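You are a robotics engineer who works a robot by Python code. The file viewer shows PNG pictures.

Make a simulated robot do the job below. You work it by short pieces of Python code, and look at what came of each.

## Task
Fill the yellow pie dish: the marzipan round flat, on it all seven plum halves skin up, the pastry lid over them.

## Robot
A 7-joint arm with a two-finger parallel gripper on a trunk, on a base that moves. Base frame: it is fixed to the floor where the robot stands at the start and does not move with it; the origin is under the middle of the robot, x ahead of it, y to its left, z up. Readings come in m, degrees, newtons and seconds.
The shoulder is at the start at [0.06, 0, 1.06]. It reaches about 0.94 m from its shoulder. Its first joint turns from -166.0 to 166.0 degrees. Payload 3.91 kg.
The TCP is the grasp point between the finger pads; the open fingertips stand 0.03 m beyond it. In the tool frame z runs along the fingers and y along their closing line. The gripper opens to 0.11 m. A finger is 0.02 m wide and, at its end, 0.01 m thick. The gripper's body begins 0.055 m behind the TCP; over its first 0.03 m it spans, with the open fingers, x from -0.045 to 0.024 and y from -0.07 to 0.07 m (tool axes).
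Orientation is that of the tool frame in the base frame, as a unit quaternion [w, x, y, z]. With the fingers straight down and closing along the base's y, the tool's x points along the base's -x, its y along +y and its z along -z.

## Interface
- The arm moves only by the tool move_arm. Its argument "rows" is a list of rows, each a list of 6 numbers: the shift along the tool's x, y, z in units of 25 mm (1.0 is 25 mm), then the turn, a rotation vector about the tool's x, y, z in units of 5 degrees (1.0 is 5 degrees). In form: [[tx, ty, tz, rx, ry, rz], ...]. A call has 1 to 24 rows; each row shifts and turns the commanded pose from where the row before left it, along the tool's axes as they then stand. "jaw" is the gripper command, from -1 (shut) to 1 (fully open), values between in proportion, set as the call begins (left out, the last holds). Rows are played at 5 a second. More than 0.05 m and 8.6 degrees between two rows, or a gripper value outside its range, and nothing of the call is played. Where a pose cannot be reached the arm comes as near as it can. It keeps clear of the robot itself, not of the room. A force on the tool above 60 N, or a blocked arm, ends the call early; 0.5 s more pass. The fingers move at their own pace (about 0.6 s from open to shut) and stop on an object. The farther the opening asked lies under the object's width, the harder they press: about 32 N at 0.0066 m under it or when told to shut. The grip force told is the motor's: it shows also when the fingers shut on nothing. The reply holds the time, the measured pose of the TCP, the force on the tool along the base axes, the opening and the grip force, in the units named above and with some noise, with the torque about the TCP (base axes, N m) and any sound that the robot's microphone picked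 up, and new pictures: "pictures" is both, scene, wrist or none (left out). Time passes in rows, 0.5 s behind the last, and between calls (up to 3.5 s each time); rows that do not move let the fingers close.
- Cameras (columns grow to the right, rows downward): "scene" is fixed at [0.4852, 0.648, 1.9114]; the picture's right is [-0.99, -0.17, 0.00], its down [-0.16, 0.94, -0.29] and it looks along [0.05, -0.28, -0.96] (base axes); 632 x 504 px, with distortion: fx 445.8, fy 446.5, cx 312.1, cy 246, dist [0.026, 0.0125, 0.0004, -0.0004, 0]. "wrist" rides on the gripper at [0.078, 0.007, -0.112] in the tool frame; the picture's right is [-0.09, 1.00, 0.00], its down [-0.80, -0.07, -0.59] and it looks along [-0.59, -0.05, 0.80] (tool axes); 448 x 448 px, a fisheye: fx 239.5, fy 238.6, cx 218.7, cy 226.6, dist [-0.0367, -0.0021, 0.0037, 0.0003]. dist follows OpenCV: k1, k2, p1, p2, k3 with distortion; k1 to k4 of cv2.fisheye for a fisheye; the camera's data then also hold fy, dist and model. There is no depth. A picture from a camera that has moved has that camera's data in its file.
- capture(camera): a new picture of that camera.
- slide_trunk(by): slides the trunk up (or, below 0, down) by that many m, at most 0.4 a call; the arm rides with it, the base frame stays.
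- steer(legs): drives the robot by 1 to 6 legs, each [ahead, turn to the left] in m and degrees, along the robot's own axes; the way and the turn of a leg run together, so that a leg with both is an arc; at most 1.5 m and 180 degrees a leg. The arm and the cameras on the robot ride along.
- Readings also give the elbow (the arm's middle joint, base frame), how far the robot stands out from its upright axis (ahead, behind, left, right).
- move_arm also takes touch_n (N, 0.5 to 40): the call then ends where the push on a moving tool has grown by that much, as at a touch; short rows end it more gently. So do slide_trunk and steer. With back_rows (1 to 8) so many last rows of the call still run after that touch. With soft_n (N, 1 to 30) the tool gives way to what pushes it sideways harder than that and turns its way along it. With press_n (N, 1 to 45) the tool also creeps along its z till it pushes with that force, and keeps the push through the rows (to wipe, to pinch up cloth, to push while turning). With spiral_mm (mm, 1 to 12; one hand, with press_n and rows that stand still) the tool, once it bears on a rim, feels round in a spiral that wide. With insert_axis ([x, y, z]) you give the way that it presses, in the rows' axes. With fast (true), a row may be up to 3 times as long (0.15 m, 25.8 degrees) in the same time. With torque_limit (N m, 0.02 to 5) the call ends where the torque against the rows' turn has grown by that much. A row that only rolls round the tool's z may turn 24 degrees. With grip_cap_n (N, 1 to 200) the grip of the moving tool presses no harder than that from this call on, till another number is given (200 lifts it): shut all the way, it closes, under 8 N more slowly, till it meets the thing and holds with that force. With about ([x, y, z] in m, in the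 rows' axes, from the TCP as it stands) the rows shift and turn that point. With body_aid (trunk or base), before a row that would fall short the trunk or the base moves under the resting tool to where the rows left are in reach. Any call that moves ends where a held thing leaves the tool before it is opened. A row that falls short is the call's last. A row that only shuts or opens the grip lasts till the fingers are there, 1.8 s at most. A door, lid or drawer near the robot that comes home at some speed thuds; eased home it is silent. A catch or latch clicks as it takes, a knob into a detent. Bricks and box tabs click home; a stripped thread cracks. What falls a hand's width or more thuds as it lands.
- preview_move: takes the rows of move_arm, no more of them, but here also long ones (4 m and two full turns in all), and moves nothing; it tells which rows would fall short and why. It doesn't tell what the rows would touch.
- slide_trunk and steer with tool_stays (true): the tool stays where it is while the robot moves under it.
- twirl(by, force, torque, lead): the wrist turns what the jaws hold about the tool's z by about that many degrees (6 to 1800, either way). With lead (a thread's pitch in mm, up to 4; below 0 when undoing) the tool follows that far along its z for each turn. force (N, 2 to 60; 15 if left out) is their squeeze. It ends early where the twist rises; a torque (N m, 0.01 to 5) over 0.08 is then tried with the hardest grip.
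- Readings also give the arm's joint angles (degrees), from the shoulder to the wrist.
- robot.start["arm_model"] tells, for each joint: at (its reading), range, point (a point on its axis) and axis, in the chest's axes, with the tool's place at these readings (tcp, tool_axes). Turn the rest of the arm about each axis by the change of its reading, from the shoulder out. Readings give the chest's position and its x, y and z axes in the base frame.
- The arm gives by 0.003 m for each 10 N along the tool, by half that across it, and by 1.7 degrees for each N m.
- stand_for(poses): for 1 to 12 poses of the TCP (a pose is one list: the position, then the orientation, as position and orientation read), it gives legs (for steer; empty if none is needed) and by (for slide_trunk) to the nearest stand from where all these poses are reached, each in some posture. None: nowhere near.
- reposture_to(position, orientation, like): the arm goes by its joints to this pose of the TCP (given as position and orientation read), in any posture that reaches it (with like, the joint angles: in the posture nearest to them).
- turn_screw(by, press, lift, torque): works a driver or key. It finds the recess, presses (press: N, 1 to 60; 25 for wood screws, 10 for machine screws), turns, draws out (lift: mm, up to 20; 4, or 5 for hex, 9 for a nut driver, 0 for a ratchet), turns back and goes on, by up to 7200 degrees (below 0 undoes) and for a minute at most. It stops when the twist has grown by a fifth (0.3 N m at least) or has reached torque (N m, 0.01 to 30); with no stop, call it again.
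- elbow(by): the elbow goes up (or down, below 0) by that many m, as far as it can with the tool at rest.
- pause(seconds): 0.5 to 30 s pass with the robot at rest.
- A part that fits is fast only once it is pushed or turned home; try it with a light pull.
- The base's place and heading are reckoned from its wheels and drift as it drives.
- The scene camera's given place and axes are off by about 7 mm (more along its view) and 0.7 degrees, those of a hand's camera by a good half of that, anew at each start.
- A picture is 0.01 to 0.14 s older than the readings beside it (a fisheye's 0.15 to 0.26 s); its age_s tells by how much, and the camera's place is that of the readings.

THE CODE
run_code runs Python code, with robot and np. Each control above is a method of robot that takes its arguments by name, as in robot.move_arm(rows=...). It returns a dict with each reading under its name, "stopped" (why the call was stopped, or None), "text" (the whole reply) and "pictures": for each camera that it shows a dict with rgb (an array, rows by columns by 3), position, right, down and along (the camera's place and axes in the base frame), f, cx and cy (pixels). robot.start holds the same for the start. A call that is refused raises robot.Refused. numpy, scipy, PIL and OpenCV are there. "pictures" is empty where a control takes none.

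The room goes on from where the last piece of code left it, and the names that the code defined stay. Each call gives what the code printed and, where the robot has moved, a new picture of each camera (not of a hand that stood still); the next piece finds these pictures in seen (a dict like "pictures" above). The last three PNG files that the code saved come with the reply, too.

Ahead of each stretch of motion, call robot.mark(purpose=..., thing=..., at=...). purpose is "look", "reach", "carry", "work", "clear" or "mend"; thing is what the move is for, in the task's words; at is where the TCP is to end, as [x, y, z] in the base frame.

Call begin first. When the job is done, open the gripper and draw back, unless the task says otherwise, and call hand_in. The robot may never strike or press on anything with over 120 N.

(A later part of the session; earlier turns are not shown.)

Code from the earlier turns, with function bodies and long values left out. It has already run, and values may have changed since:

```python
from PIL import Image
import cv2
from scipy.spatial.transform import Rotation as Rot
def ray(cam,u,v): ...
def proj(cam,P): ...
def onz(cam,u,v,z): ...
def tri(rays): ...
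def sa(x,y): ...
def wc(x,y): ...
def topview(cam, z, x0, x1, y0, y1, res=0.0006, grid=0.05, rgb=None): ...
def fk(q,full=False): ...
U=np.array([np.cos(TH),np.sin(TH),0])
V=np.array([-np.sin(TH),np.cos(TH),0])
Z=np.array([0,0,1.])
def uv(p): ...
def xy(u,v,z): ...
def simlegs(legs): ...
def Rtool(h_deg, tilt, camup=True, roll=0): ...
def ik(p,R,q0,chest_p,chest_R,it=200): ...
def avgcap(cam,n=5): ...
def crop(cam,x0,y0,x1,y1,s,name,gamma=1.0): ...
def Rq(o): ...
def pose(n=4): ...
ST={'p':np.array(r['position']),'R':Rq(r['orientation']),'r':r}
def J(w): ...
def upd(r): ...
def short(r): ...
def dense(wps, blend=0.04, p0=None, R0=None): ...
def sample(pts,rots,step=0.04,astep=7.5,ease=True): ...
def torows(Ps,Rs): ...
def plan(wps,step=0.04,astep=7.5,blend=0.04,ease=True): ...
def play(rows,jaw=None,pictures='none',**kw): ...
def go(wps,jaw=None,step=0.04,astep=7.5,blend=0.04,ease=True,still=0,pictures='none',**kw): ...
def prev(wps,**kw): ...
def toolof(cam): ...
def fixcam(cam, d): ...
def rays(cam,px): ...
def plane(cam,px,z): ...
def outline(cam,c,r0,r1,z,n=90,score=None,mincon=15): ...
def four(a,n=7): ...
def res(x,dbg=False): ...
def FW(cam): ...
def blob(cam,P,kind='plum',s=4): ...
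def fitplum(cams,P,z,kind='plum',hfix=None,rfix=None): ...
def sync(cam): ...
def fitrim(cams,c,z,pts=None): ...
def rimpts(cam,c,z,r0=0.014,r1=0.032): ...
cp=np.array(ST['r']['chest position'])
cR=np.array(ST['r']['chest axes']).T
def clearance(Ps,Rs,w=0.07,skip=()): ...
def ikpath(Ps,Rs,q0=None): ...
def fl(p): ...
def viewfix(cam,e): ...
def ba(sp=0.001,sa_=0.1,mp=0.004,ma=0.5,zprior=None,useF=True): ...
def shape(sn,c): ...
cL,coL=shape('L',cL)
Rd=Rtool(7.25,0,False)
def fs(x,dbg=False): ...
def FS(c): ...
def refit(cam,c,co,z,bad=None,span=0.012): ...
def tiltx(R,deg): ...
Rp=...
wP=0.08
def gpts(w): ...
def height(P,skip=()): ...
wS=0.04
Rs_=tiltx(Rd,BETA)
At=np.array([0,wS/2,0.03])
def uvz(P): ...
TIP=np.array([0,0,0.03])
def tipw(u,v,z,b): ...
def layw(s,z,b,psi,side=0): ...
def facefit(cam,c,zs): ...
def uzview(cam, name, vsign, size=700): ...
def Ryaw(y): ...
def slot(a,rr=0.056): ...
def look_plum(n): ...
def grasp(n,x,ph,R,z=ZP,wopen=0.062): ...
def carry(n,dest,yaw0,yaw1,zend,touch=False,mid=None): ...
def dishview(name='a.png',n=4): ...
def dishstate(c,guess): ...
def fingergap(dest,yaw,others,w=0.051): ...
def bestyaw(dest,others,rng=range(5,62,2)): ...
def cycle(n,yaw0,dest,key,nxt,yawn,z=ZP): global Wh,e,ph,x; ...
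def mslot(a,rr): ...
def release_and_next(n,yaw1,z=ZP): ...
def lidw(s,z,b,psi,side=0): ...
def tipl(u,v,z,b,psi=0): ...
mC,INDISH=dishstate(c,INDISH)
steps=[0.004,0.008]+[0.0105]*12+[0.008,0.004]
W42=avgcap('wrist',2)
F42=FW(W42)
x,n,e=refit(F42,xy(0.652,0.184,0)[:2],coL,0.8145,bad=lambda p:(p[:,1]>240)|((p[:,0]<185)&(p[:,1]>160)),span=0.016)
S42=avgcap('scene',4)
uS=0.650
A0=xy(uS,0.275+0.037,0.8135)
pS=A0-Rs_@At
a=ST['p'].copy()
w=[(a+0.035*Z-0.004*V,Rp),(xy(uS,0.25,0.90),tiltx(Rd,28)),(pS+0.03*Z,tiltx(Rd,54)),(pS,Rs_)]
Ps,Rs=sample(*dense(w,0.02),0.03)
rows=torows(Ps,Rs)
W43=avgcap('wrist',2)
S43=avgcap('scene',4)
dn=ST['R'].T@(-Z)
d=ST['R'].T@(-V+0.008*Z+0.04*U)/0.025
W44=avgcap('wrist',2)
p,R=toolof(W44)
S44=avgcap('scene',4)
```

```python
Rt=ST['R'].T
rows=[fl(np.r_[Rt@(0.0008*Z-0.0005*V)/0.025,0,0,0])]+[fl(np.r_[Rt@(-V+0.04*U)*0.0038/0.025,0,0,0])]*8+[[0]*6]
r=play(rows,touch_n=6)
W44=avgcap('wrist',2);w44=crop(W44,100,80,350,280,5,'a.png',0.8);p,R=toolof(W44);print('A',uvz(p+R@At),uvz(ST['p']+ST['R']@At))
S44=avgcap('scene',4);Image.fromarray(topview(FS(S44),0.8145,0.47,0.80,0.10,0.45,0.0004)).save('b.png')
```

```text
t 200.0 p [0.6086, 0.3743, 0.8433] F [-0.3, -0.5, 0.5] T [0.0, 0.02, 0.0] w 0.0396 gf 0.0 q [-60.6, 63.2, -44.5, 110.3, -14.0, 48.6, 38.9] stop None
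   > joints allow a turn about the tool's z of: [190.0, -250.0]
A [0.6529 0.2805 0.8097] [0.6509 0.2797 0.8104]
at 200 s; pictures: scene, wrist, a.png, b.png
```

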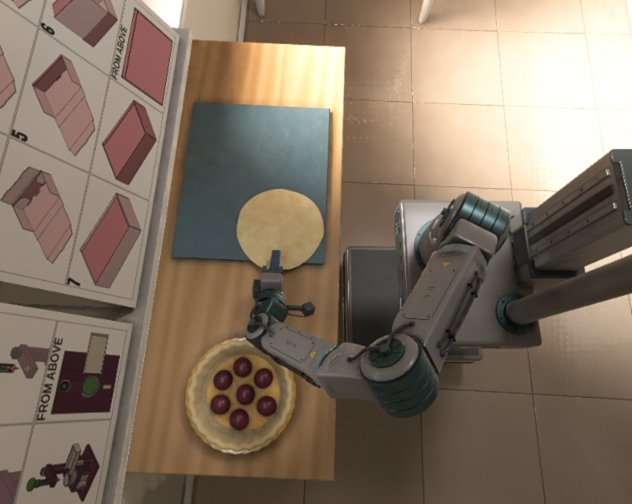

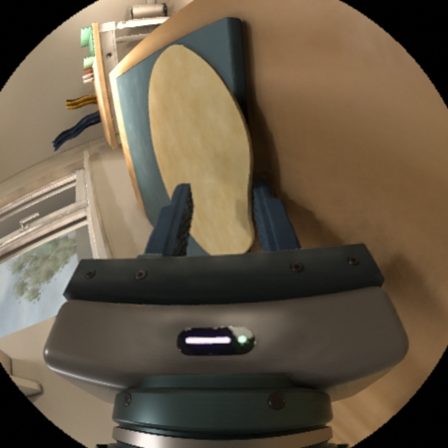

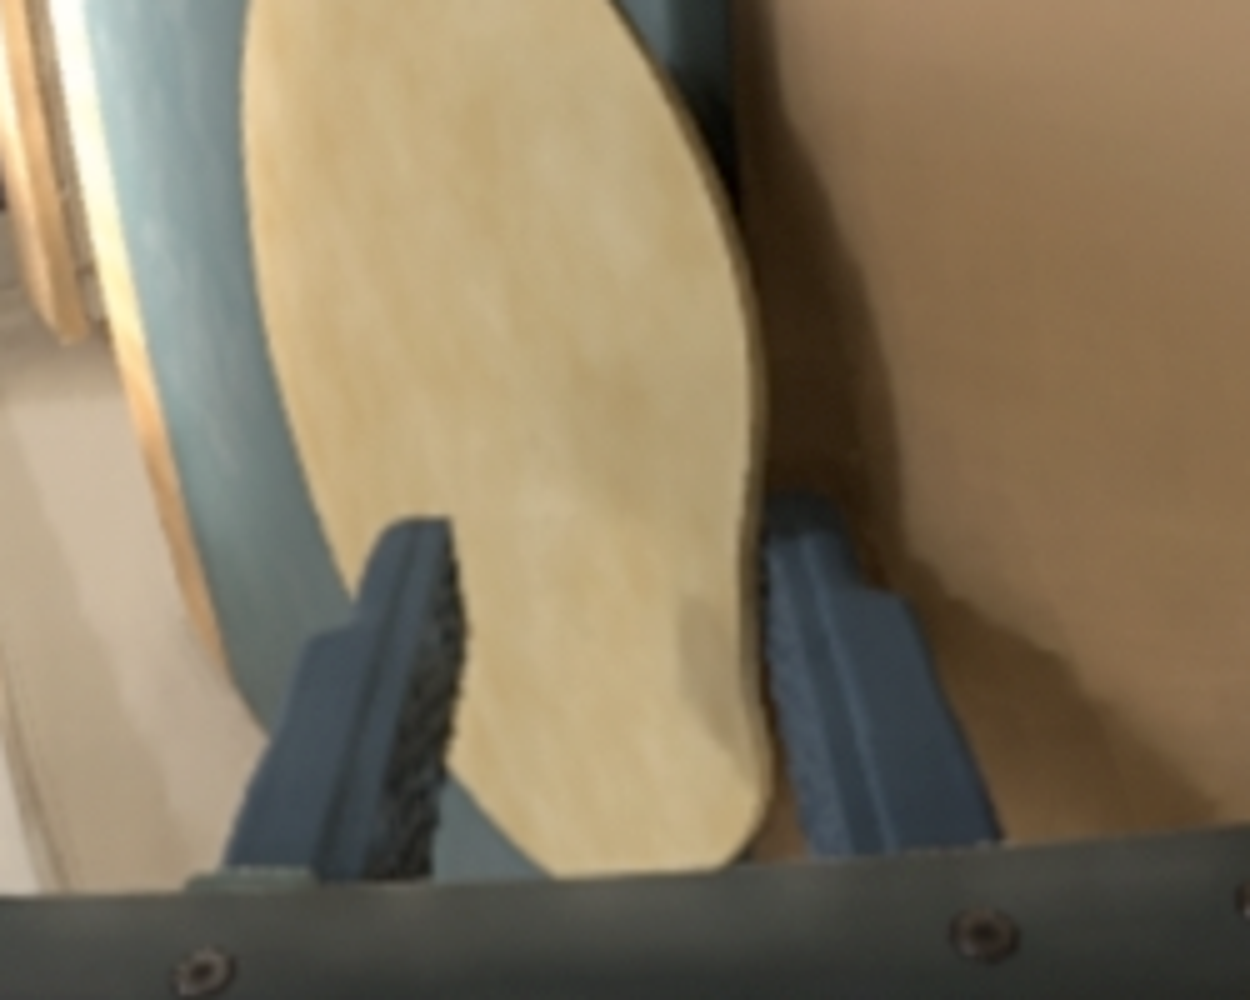

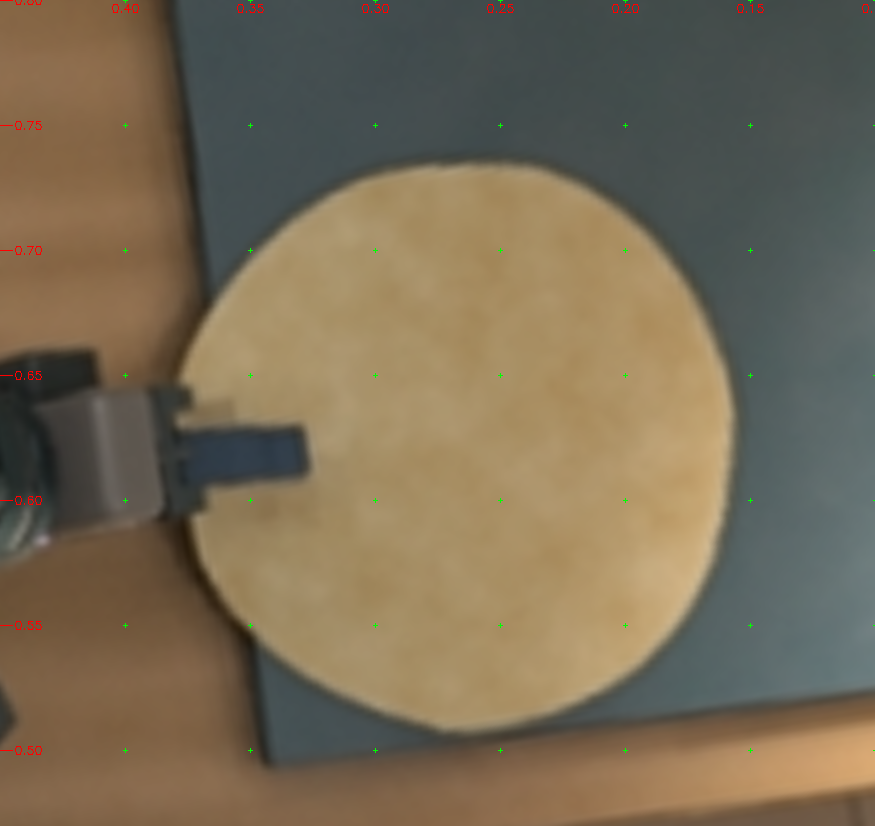

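```python
D3=np.array([0.6295,0.678,0])
robot.mark(purpose='carry',thing='pastry lid',at=fl(layw(0.085,0.86,50,45)[0]))
r=play([[0]*6]*5,jaw=J(0.0007),grip_cap_n=10)
W45=robot.capture(camera='wrist')['pictures']['wrist'];w45=crop(W45,100,80,350,280,5,'a.png',0.8)
S45=avgcap('scene',4);Image.fromarray(topview(FS(S45),0.8145,0.47,0.80,0.10,0.45,0.0004)).save('b.png')
print(uvz(ST['p']+ST['R']@TIP))
def tipw2(u,v,z,b,psi):
    R=Rot.from_euler('z',psi,degrees=True).as_matrix()@tiltx(Rd,b);return (xy(u,v,z)-R@TIP,R)
psi=45
wl=[tipw2(0.651,0.258,0.92,50,0),tipw2(0.665,0.28,1.045,42,6),layw(-0.097,1.05,42,psi)]
Ps,Rs=sample(*dense(wl,0.06),0.024,5);print(len(Ps));q=np.array(ST['r']['joint angles'])
for i,(p,R) in enumerate(zip(Ps,Rs)):
    q,e=ik(p,R,q,cp,cR,60);_,_,pts,_=fk(q,True)
    if i%3==0 or i==len(Ps)-1: print(i,q.round(),'elbow',uvz(cp+cR@pts[3]).round(3),'wrist',uvz(cp+cR@pts[5]).round(3),round(e,4))
rowsL=torows(Ps,Rs);print(robot.preview_move(rows=rowsL[:24])['text'])
```

```text
t 203.4 p [0.6083, 0.3745, 0.8434] F [0.5, 1.0, 0.2] T [0.0, -0.01, 0.02] w 0.0024 gf 10.3 q [-60.6, 63.0, -44.5, 110.4, -13.9, 48.5, 38.8] stop None
   > mean force: [-0.05, 0.21, -0.03]
   > joints allow a turn about the tool's z of: [190.0, -250.0]
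[0.6507 0.2694 0.8274]
22
0 [-61.  63. -45. 110. -14.  49.  39.] elbow [0.422 0.547 1.209] wrist [0.651 0.468 0.953] 0.0
3 [-61.  53. -48. 114. -16.  49.  34.] elbow [0.407 0.519 1.269] wrist [0.651 0.45  1.024] 0.0
6 [-63.  41. -52. 115. -18.  53.  29.] elbow [0.38  0.477 1.33 ] wrist [0.65  0.438 1.108] 0.0
9 [-65.  31. -54. 112. -21.  59.  23.] elbow [0.351 0.436 1.373] wrist [0.65  0.441 1.188] 0.0
12 [-67.  30. -51. 105. -22.  62.  18.] elbow [0.341 0.433 1.378] wrist [0.651 0.488 1.221] 0.0
15 [-67.  33. -47.  98. -21.  61.  13.] elbow [0.346 0.452 1.364] wrist [0.655 0.544 1.222] 0.0
18 [-66.  37. -42.  90. -21.  60.   7.] elbow [0.356 0.47  1.347] wrist [0.66  0.596 1.224] 0.0
21 [-64.  40. -39.  82. -21.  59.   1.] elbow [0.368 0.484 1.331] wrist [0.667 0.636 1.225] 0.0
every row is in reach
at 204 s; pictures: scene, wrist, a.png, b.png
```

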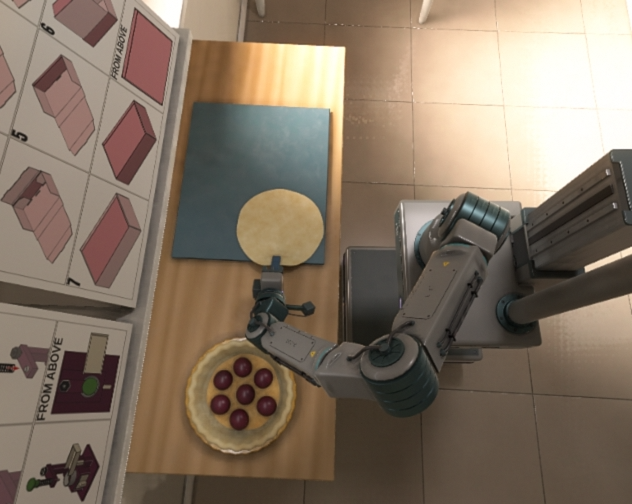

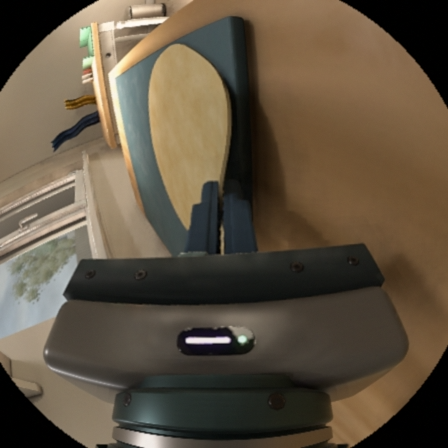

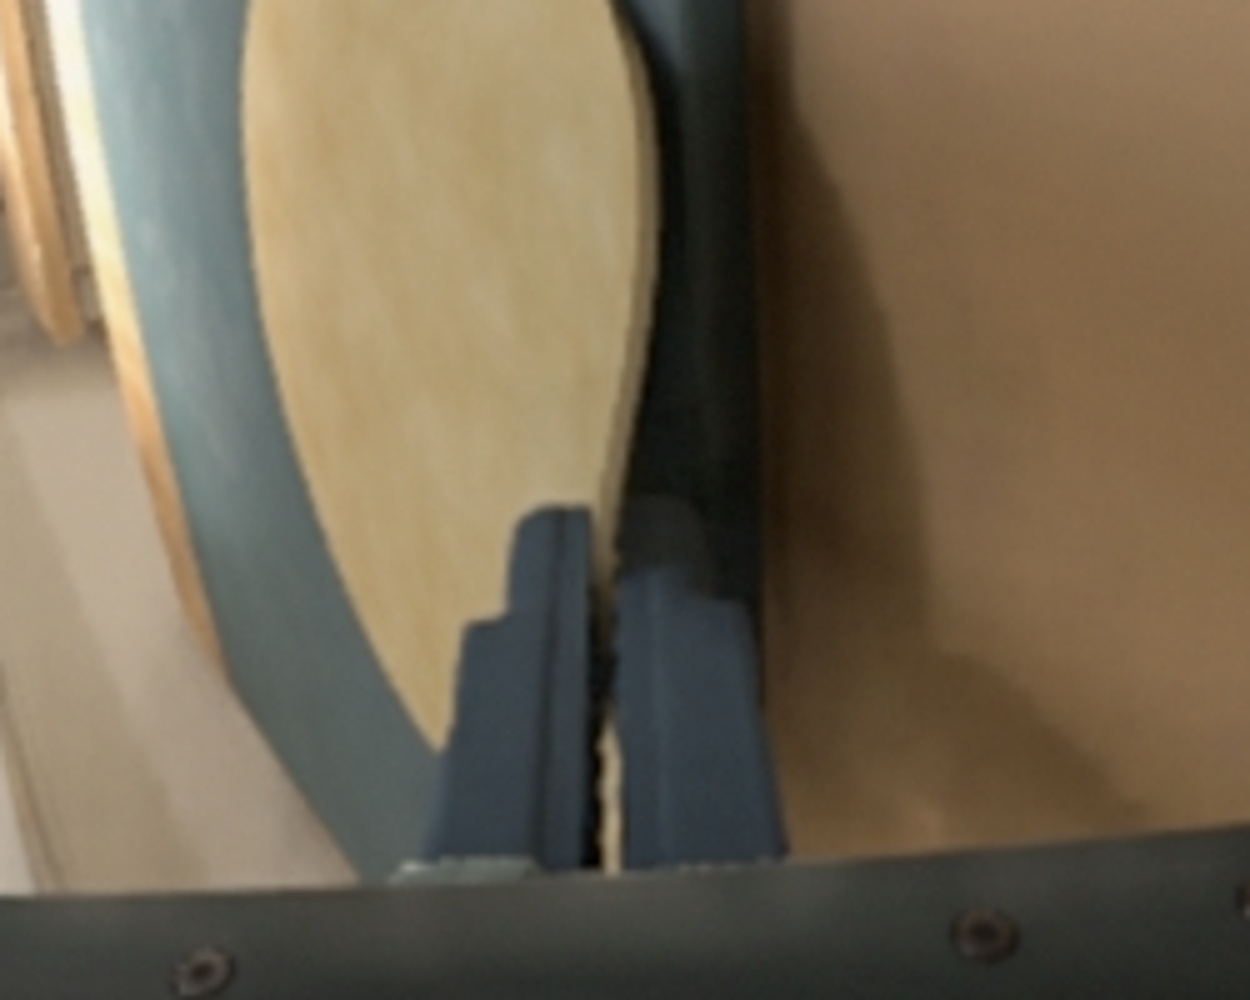

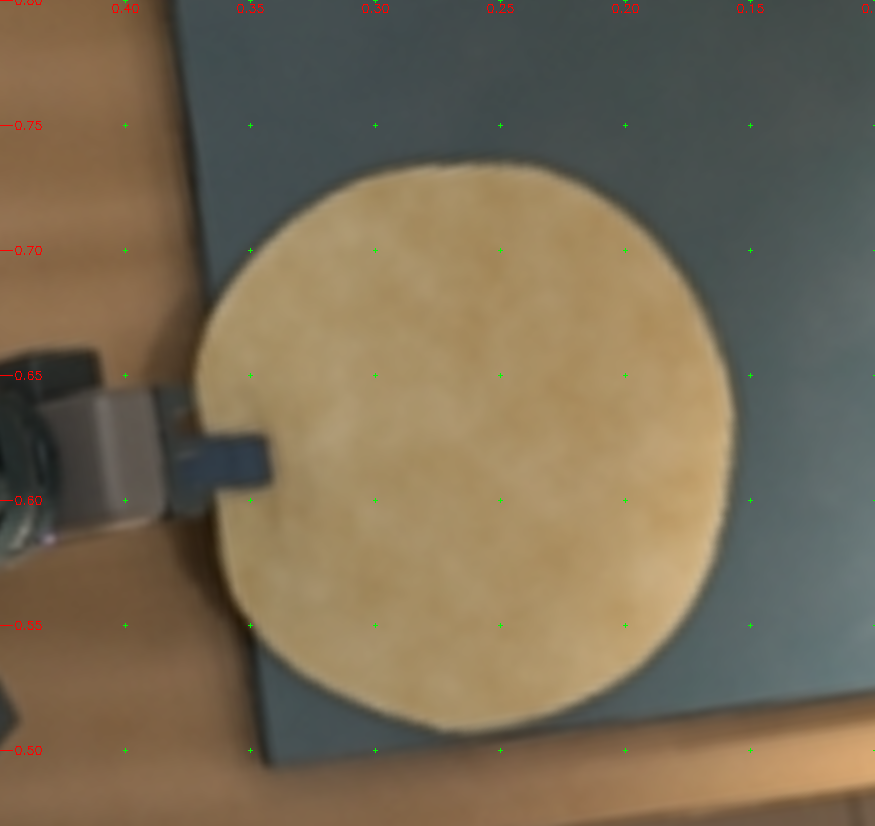

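```python
Ps,Rs=sample(*dense(wl,0.06),0.0205,5);rowsL=torows(Ps,Rs);print(len(rowsL))
if len(rowsL)>24:
    Ps,Rs=sample(*dense(wl,0.06),0.0215,5);rowsL=torows(Ps,Rs);print(len(rowsL))
r=play(rowsL)
_=robot.capture(camera='scene')
S46=robot.capture(camera='scene')['pictures']['scene'];s46=crop(S46,140,280,330,480,5,'b.png',0.8)
W46=robot.capture(camera='wrist')['pictures']['wrist'];w46=crop(W46,120,0,448,280,4,'a.png',0.8)
print(uvz(ST['p']+ST['R']@TIP))
```

```text
24
t 209.0 p [0.6907, 0.63, 1.0694] F [-0.3, -0.1, -0.9] T [-0.01, 0.01, -0.04] w 0.0023 gf 9.5 q [-64.0, 40.1, -38.3, 82.4, -21.0, 58.9, 1.5] stop None
   > joints allow a turn about the tool's z of: [220.0, -190.0]
[0.7789 0.5236 1.0471]
at 212 s; pictures: scene, wrist, b.png, a.png
```

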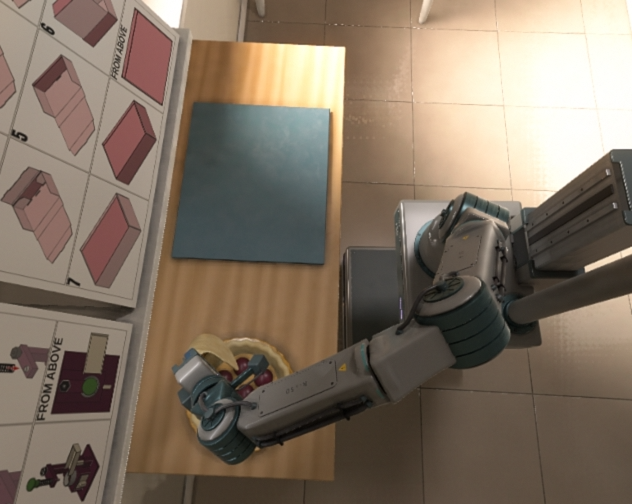

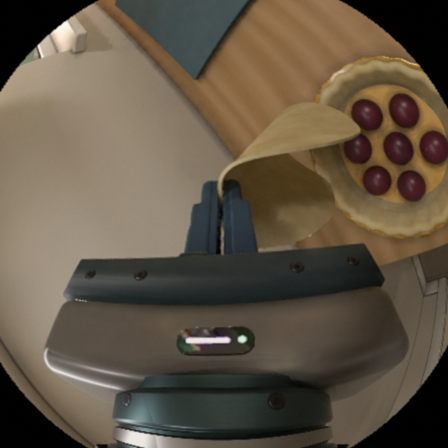

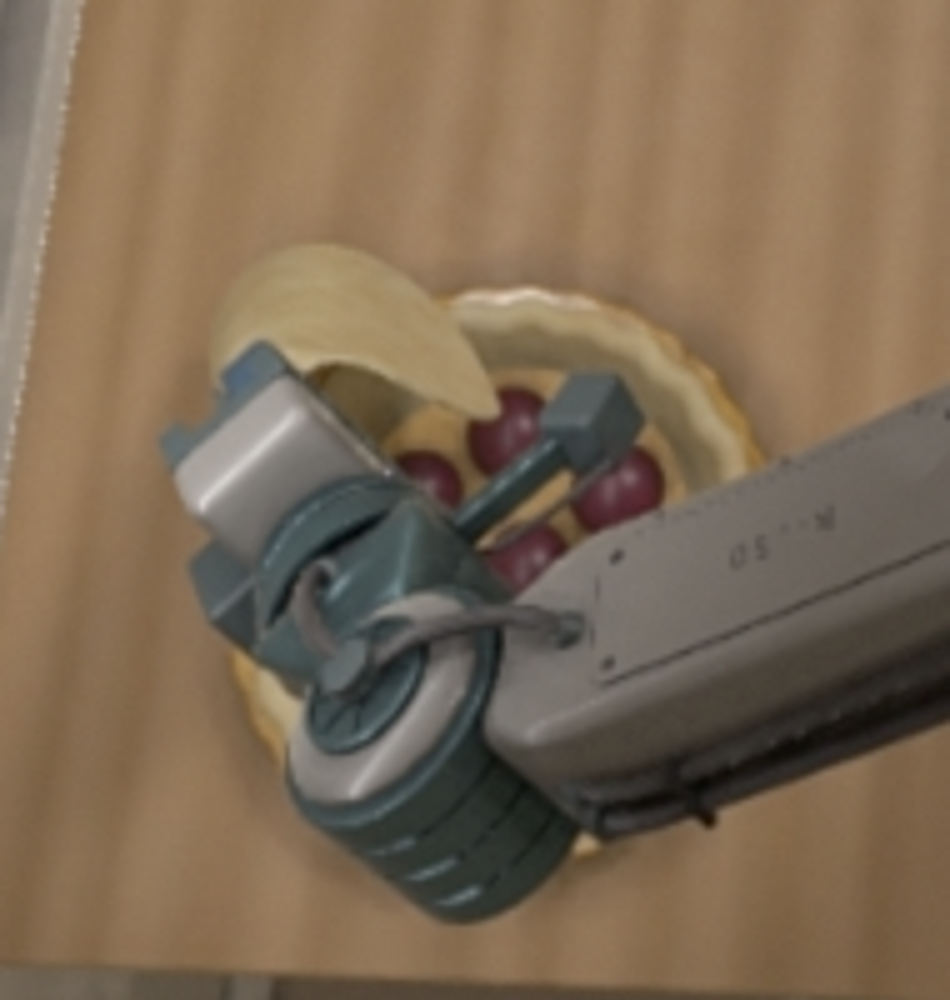

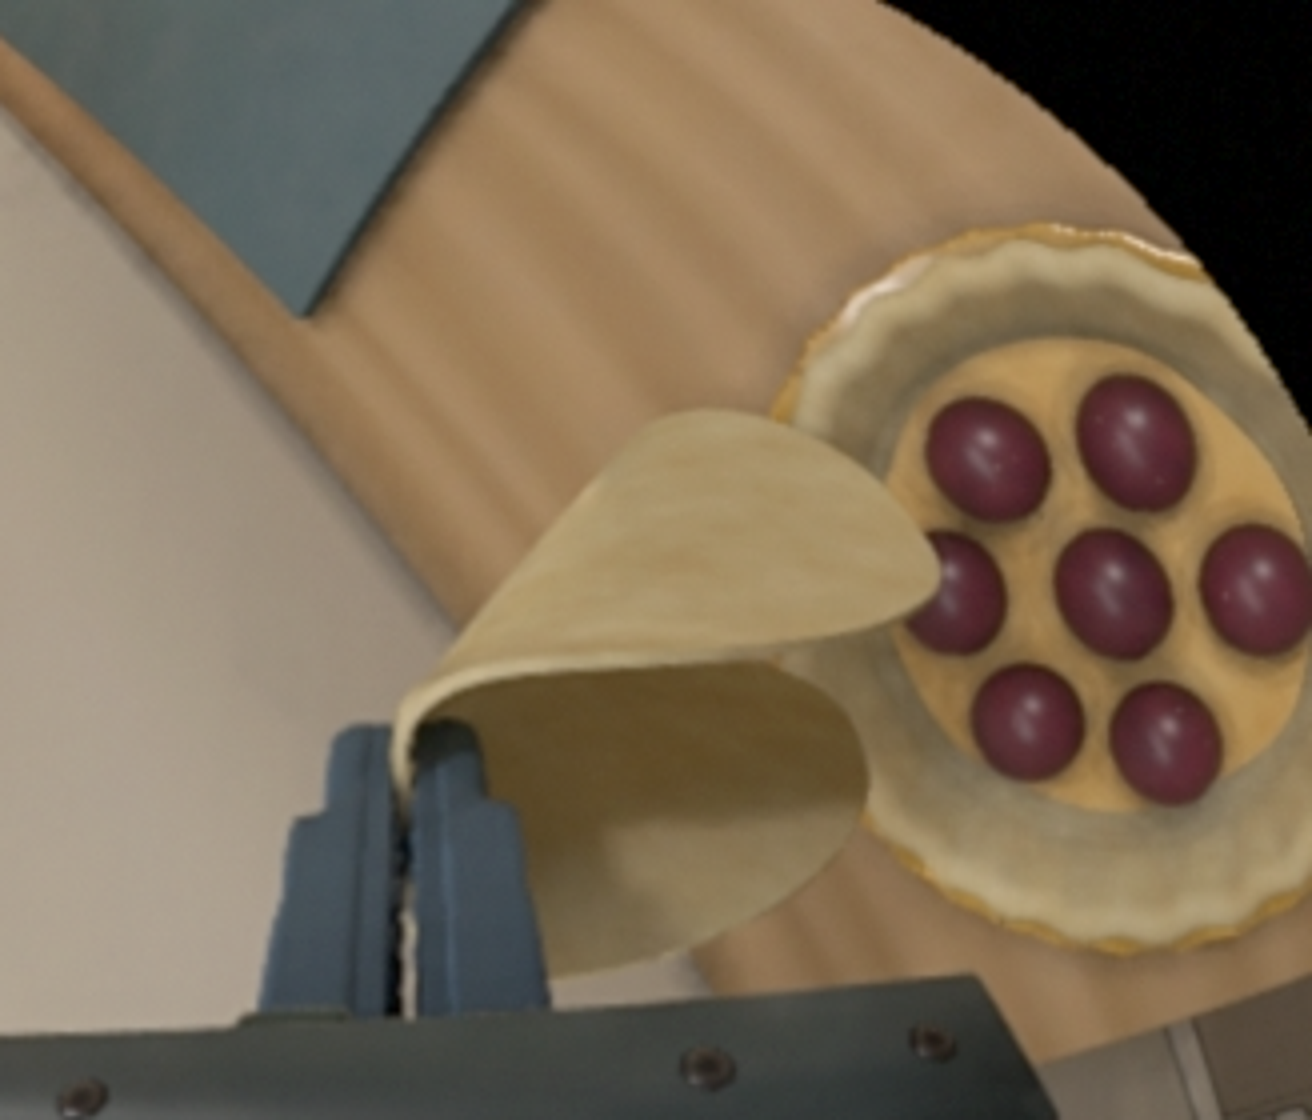

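```python
import time
from scipy.spatial import Delaunay
def mkmesh(r=0.112,n=5):
    P=[[0,0]]
    for k in range(1,n+1):
        for j in range(6*k): a=2*np.pi*j/(6*k)+np.pi/2;P.append([r*k/n*np.cos(a),r*k/n*np.sin(a)])
    P=np.array(P);T=Delaunay(P).simplices.copy()
    ar=0.5*((P[T[:,1],0]-P[T[:,0],0])*(P[T[:,2],1]-P[T[:,0],1])-(P[T[:,1],1]-P[T[:,0],1])*(P[T[:,2],0]-P[T[:,0],0]));T[ar<0]=T[ar<0][:,::-1];ar=abs(ar)
    ed={}
    for ti,t in enumerate(T):
        for i in range(3): ed.setdefault(tuple(sorted((t[i],t[(i+1)%3]))),[]).append((t[(i+2)%3],ti))
    E=np.array(list(ed));N=len(P);Q=np.zeros((N,N))
    def cot(a,b): return a@b/abs(a[0]*b[1]-a[1]*b[0])
    for (a,b),o in ed.items():
        if len(o)<2: continue
        c,d=o[0][0],o[1][0];e0=P[b]-P[a]
        c01=cot(e0,P[c]-P[a]);c02=cot(e0,P[d]-P[a]);c03=cot(-e0,P[c]-P[b]);c04=cot(-e0,P[d]-P[b])
        K=np.array([c03+c04,c01+c02,-c01-c03,-c02-c04]);ix=[a,b,c,d];Q[np.ix_(ix,ix)]+=np.outer(K,K)/(ar[o[0][1]]+ar[o[1][1]])
    m=np.zeros(N);np.add.at(m,T.ravel(),np.repeat(ar/3,3))
    return P,T,E,Q,m
MP2,MT,ME,MQ,MM=mkmesh(n=6);ML=np.linalg.norm(MP2[ME[:,0]]-MP2[ME[:,1]],axis=1)
INC=np.zeros((len(ME),len(MP2)));INC[np.arange(len(ME)),ME[:,0]]=1;INC[np.arange(len(ME)),ME[:,1]]=-1
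from scipy.sparse import csr_matrix
INCs=csr_matrix(INC);INCt=csr_matrix(INC.T);MQs=csr_matrix(MQ)
CL_=np.nonzero((MP2[:,1]>0.087)&(abs(MP2[:,0])<0.0125))[0];print(len(MP2),MP2[CL_])
# clamp: sheet y runs up the fingers (tool -z), sheet x along tool x
CLT=np.stack([-MP2[CL_,0],0*MP2[CL_,0],0.03-(MP2[CL_,1]-0.086)],1)
PLUMS=np.array(list(INDISH.values()))
def ground(X):
    d=X[:,:2]-D3[:2];rr=np.hypot(d[:,0],d[:,1]);h=np.interp(rr,[0.091,0.105,0.110,0.117,0.122,0.128,0.136],[0.812,0.835,0.839,0.838,0.834,0.832,0.802])
    dd=np.hypot(X[:,0,None]-PLUMS[:,0],X[:,1,None]-PLUMS[:,1]).min(1)
    hp=np.where(dd<0.034,0.812+0.022*np.sqrt(np.maximum(1-(dd/0.034)**2,0)),0)
    return np.maximum(h,hp)+0.0015
def simulate(X,Vv,poses,ell,dtrow=0.2,dt=4e-4,damp=3.0,clamp=True,keep=False):
    Dk=ell**3*9.81;ks=900.;out=[]
    ns=int(dtrow/dt);inv=(1/np.maximum(MM,0.7*MM.mean()))[:,None];gw=(MM[:,None]*inv)*np.array([0,0,-9.81])
    for (p0,R0),(p1,R1) in zip(poses[:-1],poses[1:]):
        C0=p0+CLT@R0.T;C1=p1+CLT@R1.T
        for k in range(ns):
            if k%5==0:
                h=ground(X);gx=(ground(X+[1e-3,0,0])-h)/1e-3;gy=(ground(X+[0,1e-3,0])-h)/1e-3
                nn=np.stack([-gx,-gy,np.ones(len(h))],1);nn/=np.linalg.norm(nn,axis=1)[:,None];G=np.c_[X[:,:2],h]
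            e=INCs@X;l=np.sqrt((e*e).sum(1));ev=((INCs@Vv)*e).sum(1)/l
            F=-(INCt@(e*((ks*0.4*(l-ML)+0.02*ev)/l)[:,None]))-Dk*(MQs@(X+0.002*Vv))
            A=F*inv+gw-damp*Vv;Vv=Vv+dt*A
            pen=((G-X-dt*Vv)*nn).sum(1);c=pen>0
            if c.any():
                jn=np.minimum(pen[c]/dt,np.maximum(-(Vv[c]*nn[c]).sum(1),0)+0.03);v=Vv[c]+jn[:,None]*nn[c];vn=(v*nn[c]).sum(1)[:,None]*nn[c];vt=v-vn;s=np.linalg.norm(vt,axis=1)+1e-12
                Vv[c]=vn+vt*np.maximum(0,1-0.6*jn/s)[:,None]
            if clamp: Vv[CL_]=(C0+(C1-C0)*(k+1)/ns-X[CL_])/dt
            X=X+dt*Vv
        if keep: out.append(X.copy())
    return (X,Vv,out) if keep else (X,Vv)
def overlay(cam,X,box,s):
    x0,y0,x1,y1=box;im=cv2.resize(cam['rgb'][y0:y1,x0:x1],None,fx=s,fy=s,interpolation=cv2.INTER_CUBIC);px=((proj(cam,X)-[x0,y0]+.5)*s).astype(int)
    nb=36
    for a,b in ME:
        bd=min(a,b)>=len(X)-nb
        cv2.line(im,tuple(map(int,px[a])),tuple(map(int,px[b])),(255,0,0) if bd else (60,90,255),2 if bd else 1)
    return im
pose0=(ST['p'].copy(),ST['R'].copy())
def hang(ell):
    X=pose0[0]+np.stack([-MP2[:,0],0*MP2[:,0],0.03-(MP2[:,1]-0.086)],1)@pose0[1].T
    X+=(np.abs(MP2[:,0])**2*2)[:,None]*pose0[1][:,1]
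    return simulate(X,np.zeros_like(X),[pose0]*9,ell,damp=8.)
t=time.time();H={ell:hang(ell) for ell in(0.02,0.028)};print(time.time()-t)
Image.fromarray(np.vstack([np.hstack([overlay(FW(W46),H[l][0],(180,70,420,270),3),overlay(FS(S46),H[l][0],(160,310,280,410),6)]) for l in H])).save('a.png')
for l in H: print(l,uvz(H[l][0][np.argmin(H[l][0][:,2])]))
```

```text
127 [[0.     0.0933]
 [0.     0.112 ]]
1.7510464191436768
0.02 [0.8232 0.5216 0.8582]
0.028 [0.8233 0.4794 0.8555]
at 212 s; pictures: a.png
```

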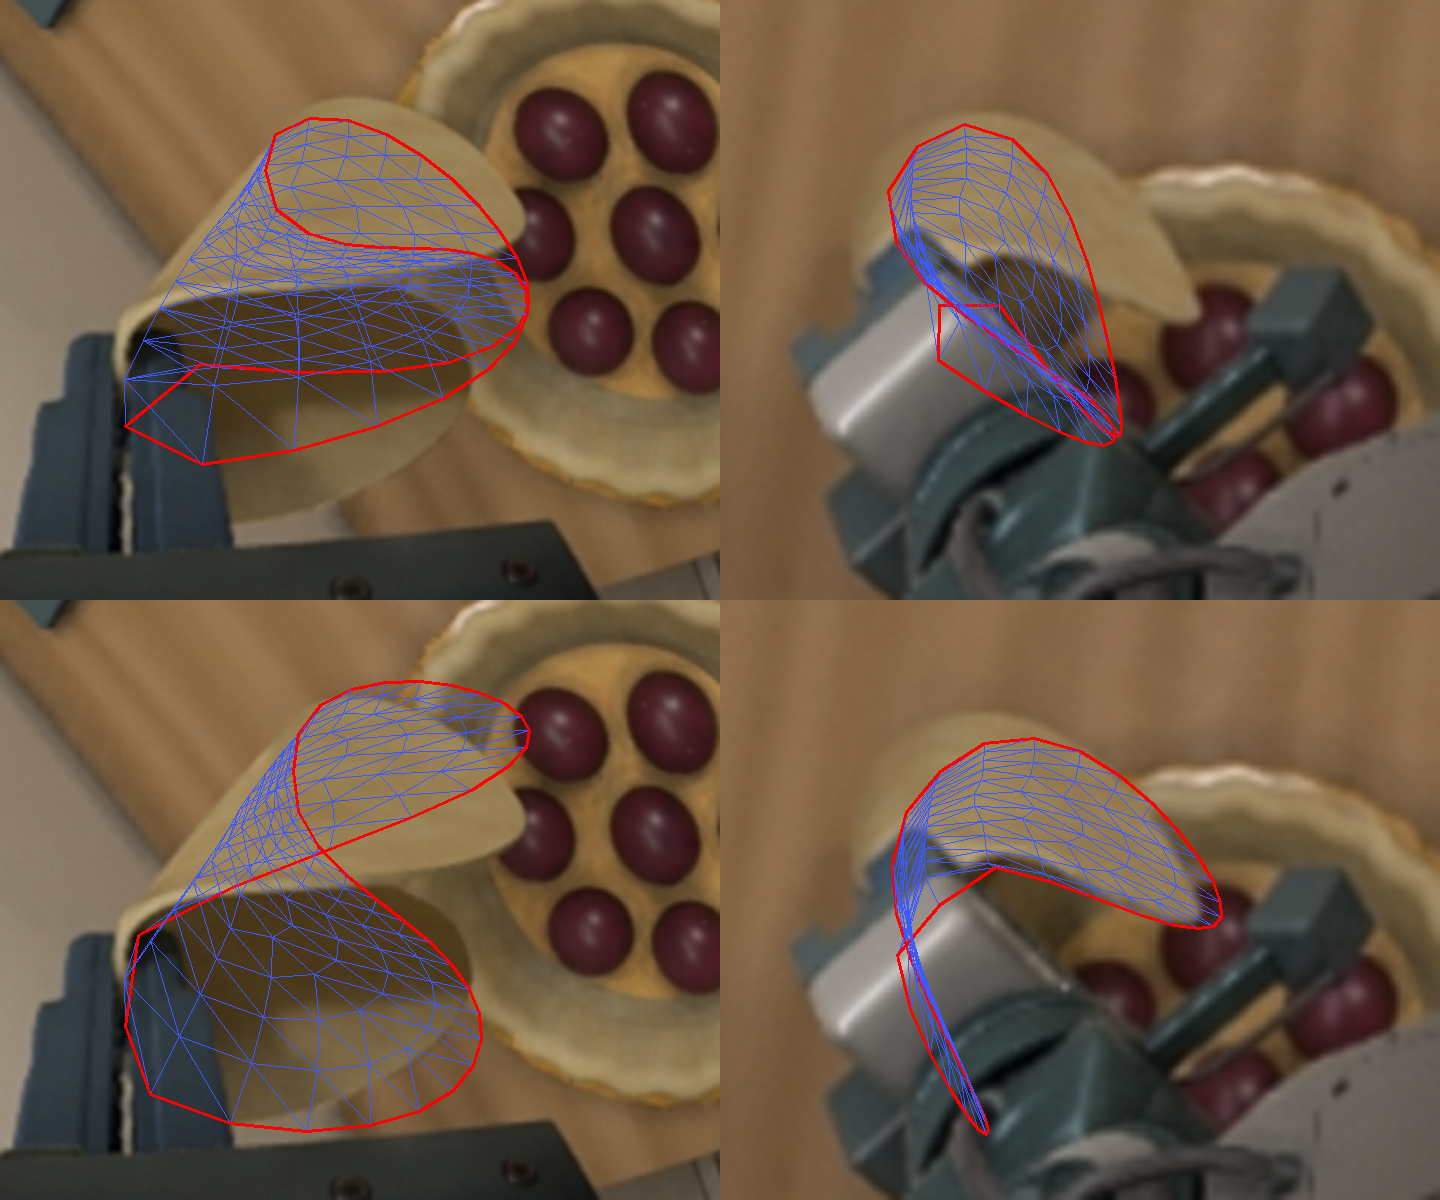

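```python
import inspect
def mkmesh2(r=0.112,n=6):
    P=[[0,0]]
    for k in range(1,n+1):
        for j in range(6*k):
            a=2*np.pi*(j+0.5)/(6*k)+np.pi/2;q=np.array([r*k/n*np.cos(a),r*k/n*np.sin(a)])
            if k<n: q[1]-=0.0058*(k/(n-1))**2*np.exp(-(q[0]/0.03)**2)*(q[1]>0)
            P.append(q)
    P=np.array(P);T=Delaunay(P).simplices.copy()
    ar=0.5*((P[T[:,1],0]-P[T[:,0],0])*(P[T[:,2],1]-P[T[:,0],1])-(P[T[:,1],1]-P[T[:,0],1])*(P[T[:,2],0]-P[T[:,0],0]));T[ar<0]=T[ar<0][:,::-1];ar=abs(ar)
    ed={}
    for ti,t in enumerate(T):
        for i in range(3): ed.setdefault(tuple(sorted((t[i],t[(i+1)%3]))),[]).append((t[(i+2)%3],ti))
    E=np.array(list(ed));N=len(P);Q=np.zeros((N,N))
    def cot(a,b): return a@b/abs(a[0]*b[1]-a[1]*b[0])
    for (a,b),o in ed.items():
        if len(o)<2: continue
        c,d=o[0][0],o[1][0];e0=P[b]-P[a]
        c01=cot(e0,P[c]-P[a]);c02=cot(e0,P[d]-P[a]);c03=cot(-e0,P[c]-P[b]);c04=cot(-e0,P[d]-P[b])
        K=np.array([c03+c04,c01+c02,-c01-c03,-c02-c04]);ix=[a,b,c,d];Q[np.ix_(ix,ix)]+=np.outer(K,K)/(ar[o[0][1]]+ar[o[1][1]])
    m=np.zeros(N);np.add.at(m,T.ravel(),np.repeat(ar/3,3))
    return P,T,E,Q,m
MP2,MT,ME,MQ,MM=mkmesh2();ML=np.linalg.norm(MP2[ME[:,0]]-MP2[ME[:,1]],axis=1)
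INC=np.zeros((len(ME),len(MP2)));INC[np.arange(len(ME)),ME[:,0]]=1;INC[np.arange(len(ME)),ME[:,1]]=-1
INCs=csr_matrix(INC);INCt=csr_matrix(INC.T);MQs=csr_matrix(MQ)
CL_=np.nonzero((MP2[:,1]>0.084)&(abs(MP2[:,0])<0.0125))[0];print(MP2[CL_])
CLT=np.stack([-MP2[CL_,0],0*MP2[CL_,0],0.03-(MP2[CL_,1]-0.086)],1)
H={ell:hang(ell) for ell in(0.019,0.022,0.025)}
Image.fromarray(np.vstack([np.hstack([overlay(FW(W46),H[l][0],(180,80,420,260),2),overlay(FS(S46),H[l][0],(160,315,280,405),4)]) for l in H])).save('a.png')
for l in H: print(l,uvz(H[l][0][np.argmin(H[l][0][:,2])]),abs(H[l][1]).max())
```

```text
[[-0.0098  0.0876]
 [ 0.0098  0.0876]
 [-0.0098  0.1116]
 [ 0.0098  0.1116]]
0.019 [0.8018 0.4619 0.8608] 0.001485477189545349
0.022 [0.8014 0.4615 0.8607] 0.001591064926487498
0.025 [0.8181 0.4675 0.8596] 0.0008461916479330568
at 212 s; pictures: a.png
```

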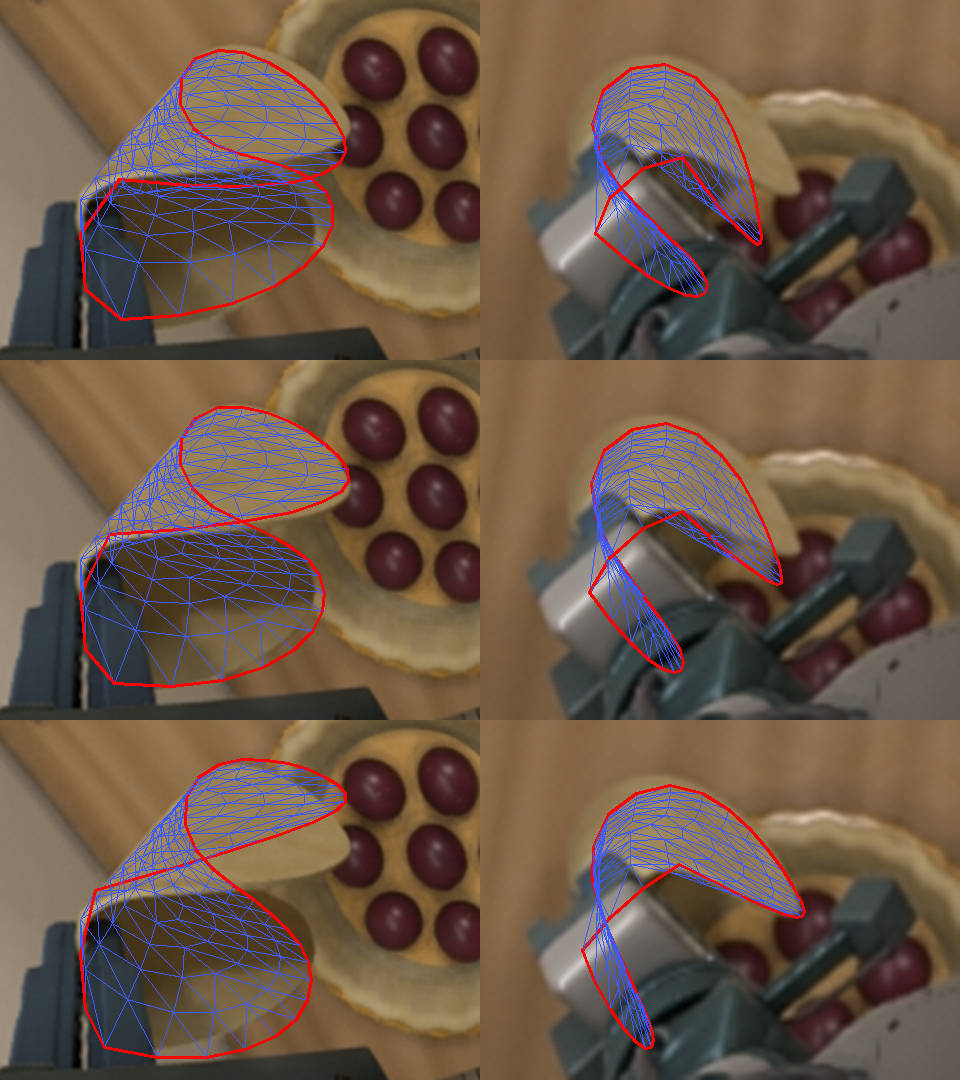

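```python
dvec=Rot.from_euler('z',psi,degrees=True).apply(V);svec=Rot.from_euler('z',psi,degrees=True).apply(U)
def pathposes(T,step=0.012,astep=3.5):
    Ps,Rs=sample(*dense([layw(s,z,b,psi) for s,z,b in T],0.012,p0=pose0[0],R0=pose0[1]),step,astep);return list(zip(Ps,Rs))
def draw(X,sz=200):
    im=np.full((2*sz,sz,3),255,np.uint8);k=sz/0.36
    Q=np.stack([(X-D3)@dvec,(X-D3)@svec,X[:,2]],1)
    cv2.circle(im,(sz//2,sz//2),int(0.113*k),(0,160,0),1)
    for t in MT[np.argsort(Q[MT,2].mean(1))]:
        n=np.cross(X[t[1]]-X[t[0]],X[t[2]]-X[t[0]]);n/=np.linalg.norm(n);n=n*SGN
        col=(int(120+130*n[2]),int(110+110*n[2]),60) if n[2]>0 else (200,30,200)
        cv2.fillConvexPoly(im,np.stack([sz/2+Q[t,0]*k,sz/2+Q[t,1]*k],1).astype(np.int32),col)
    cv2.circle(im,(sz//2,sz//2),int(0.113*k),(0,160,0),1)
    for a,b in ME: cv2.line(im,(int(sz/2+Q[a,0]*k),int(2*sz-10-(Q[a,2]-0.8)*k)),(int(sz/2+Q[b,0]*k),int(2*sz-10-(Q[b,2]-0.8)*k)),(60,90,255),1)
    cv2.rectangle(im,(int(sz/2-.126*k),int(2*sz-10-.036*k)),(int(sz/2+.126*k),2*sz-10),(0,160,0),1)
    return im[:, :][np.r_[0:sz,sz+30:2*sz]]
X0=pose0[0]+np.stack([-MP2[:,0],0*MP2[:,0],0.03-(MP2[:,1]-0.086)],1)@pose0[1].T
t_=MT[0];SGN=np.sign(np.cross(X0[t_[1]]-X0[t_[0]],X0[t_[2]]-X0[t_[0]])[2])
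def trial(T,ell=0.022,X=None):
    po=pathposes(T);X,Vv,out=simulate(H[ell][0].copy() if X is None else X,np.zeros_like(MP2[:,[0,0,0]]),po+[po[-1]]*2,ell,keep=True,damp=2.)
    Xe,_=simulate(X,Vv,[po[-1]]*5,ell,clamp=False,damp=4.)
    n=np.cross(Xe[MT[:,1]]-Xe[MT[:,0]],Xe[MT[:,2]]-Xe[MT[:,0]])*SGN;c=(Xe*MM[:,None]).sum(0)/MM.sum()-D3
    print(len(po),'centre',round(c@dvec,4),round(c@svec,4),'zmax',Xe[:,2].max().round(3),'zmin',Xe[:,2].min().round(3),'area',round(n[:,2].sum()/2/MM.sum(),3))
    idx=np.linspace(3,len(out)-3,6).astype(int);return np.hstack([draw(out[i]) for i in idx]+[draw(Xe)])
T1=[(-0.062,1.035,42),(-0.056,1.018,38),(-0.04,0.99,30),(-0.015,0.955,30),(0.02,0.915,38),(0.055,0.88,46),(0.081,0.857,50)]
T2=[(-0.097,0.99,42),(-0.07,0.95,42),(-0.02,0.92,45),(0.03,0.89,48),(0.081,0.857,50)]
T3=[(-0.062,1.035,42),(-0.056,1.018,42),(-0.03,0.99,43),(0.0,0.957,45),(0.03,0.922,47),(0.06,0.885,49),(0.081,0.857,50)]
t=time.time();Image.fromarray(np.vstack([trial(T) for T in(T1,T2,T3)])).save('a.png');print(time.time()-t)
```

```text
25 centre 0.0144 0.0006 zmax 0.904 zmin 0.823 area 0.256
26 centre -0.0032 0.0076 zmax 0.872 zmin 0.824 area 0.025
25 centre 0.0028 0.005 zmax 0.916 zmin 0.823 area 0.316
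12.633278846740723
at 212 s; pictures: a.png
```

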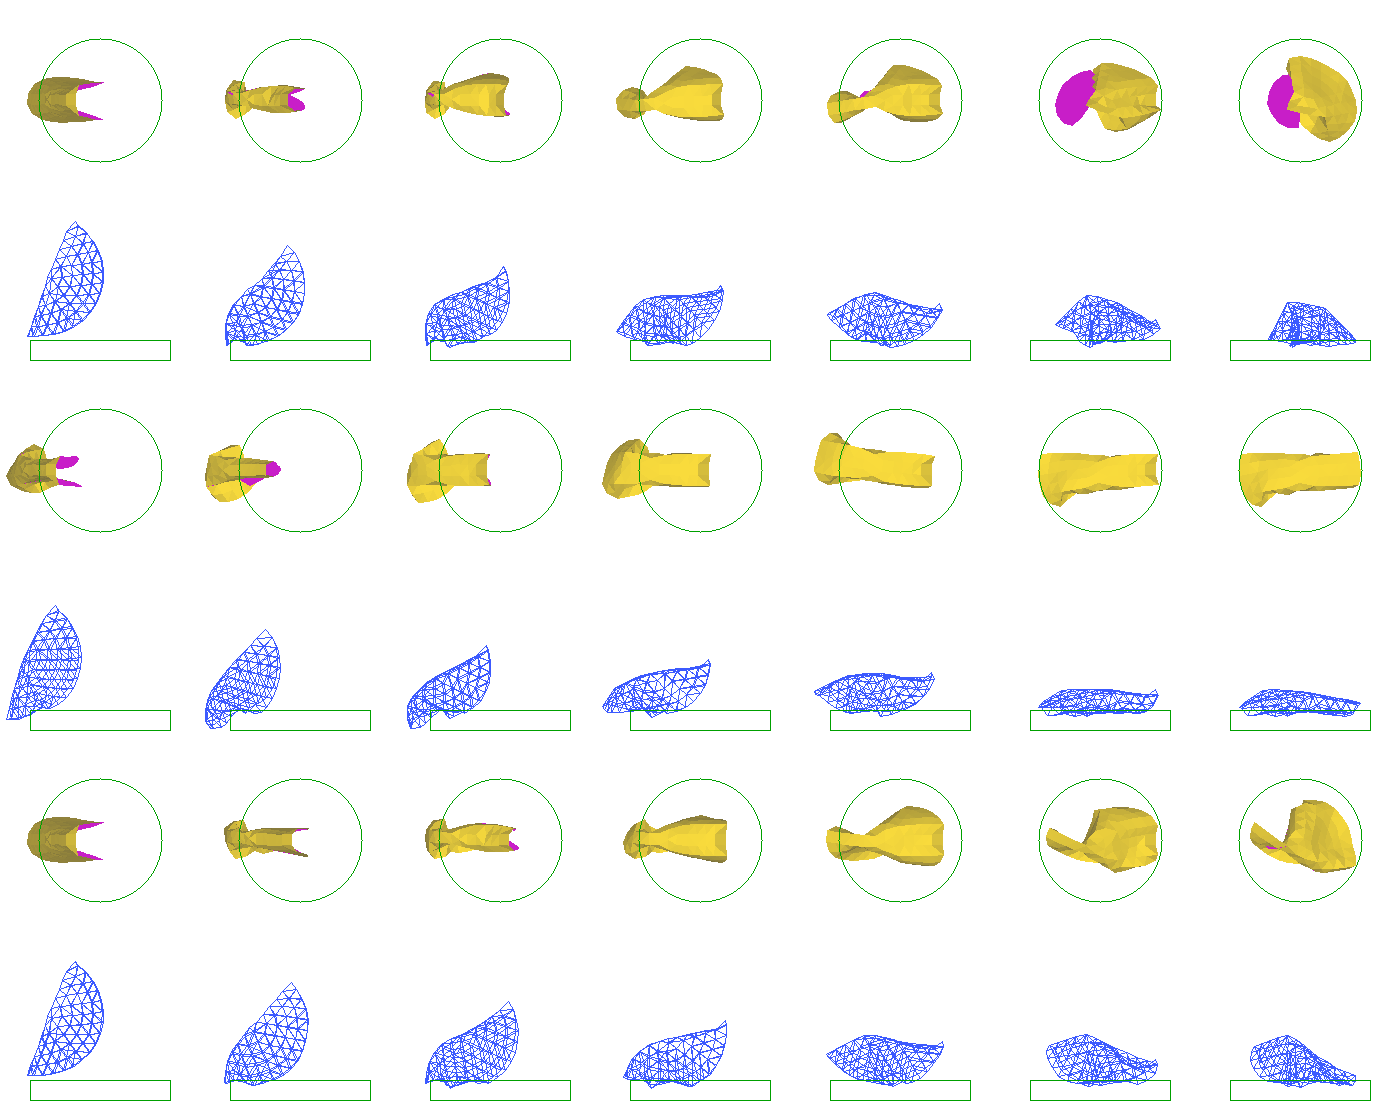

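```python
def ground_free(X): return np.zeros(len(X))
g_dish=ground
ground=ground_free
rowsI=[]
for ell in(0.020,0.022,0.024):
    if ell not in H: H[ell]=hang(ell)
    X=H[ell][0].copy();Vv=np.zeros_like(X);prevp=pose0;ims=[]
    for b in(30,20,10,0,-10,-20,-30):
        nx=layw(-0.0,1.047,b,psi);Ps,Rs=sample(*dense([nx],p0=prevp[0],R0=prevp[1]),0.02,4,ease=False);po=list(zip(Ps,Rs))
        X,Vv=simulate(X,Vv,po+[po[-1]]*4,ell,damp=6.);prevp=nx;ims.append(draw(X))
    rowsI.append(np.hstack(ims))
ground=g_dish
Image.fromarray(np.vstack(rowsI)).save('a.png')
```

```text
at 212 s; pictures: a.png
```

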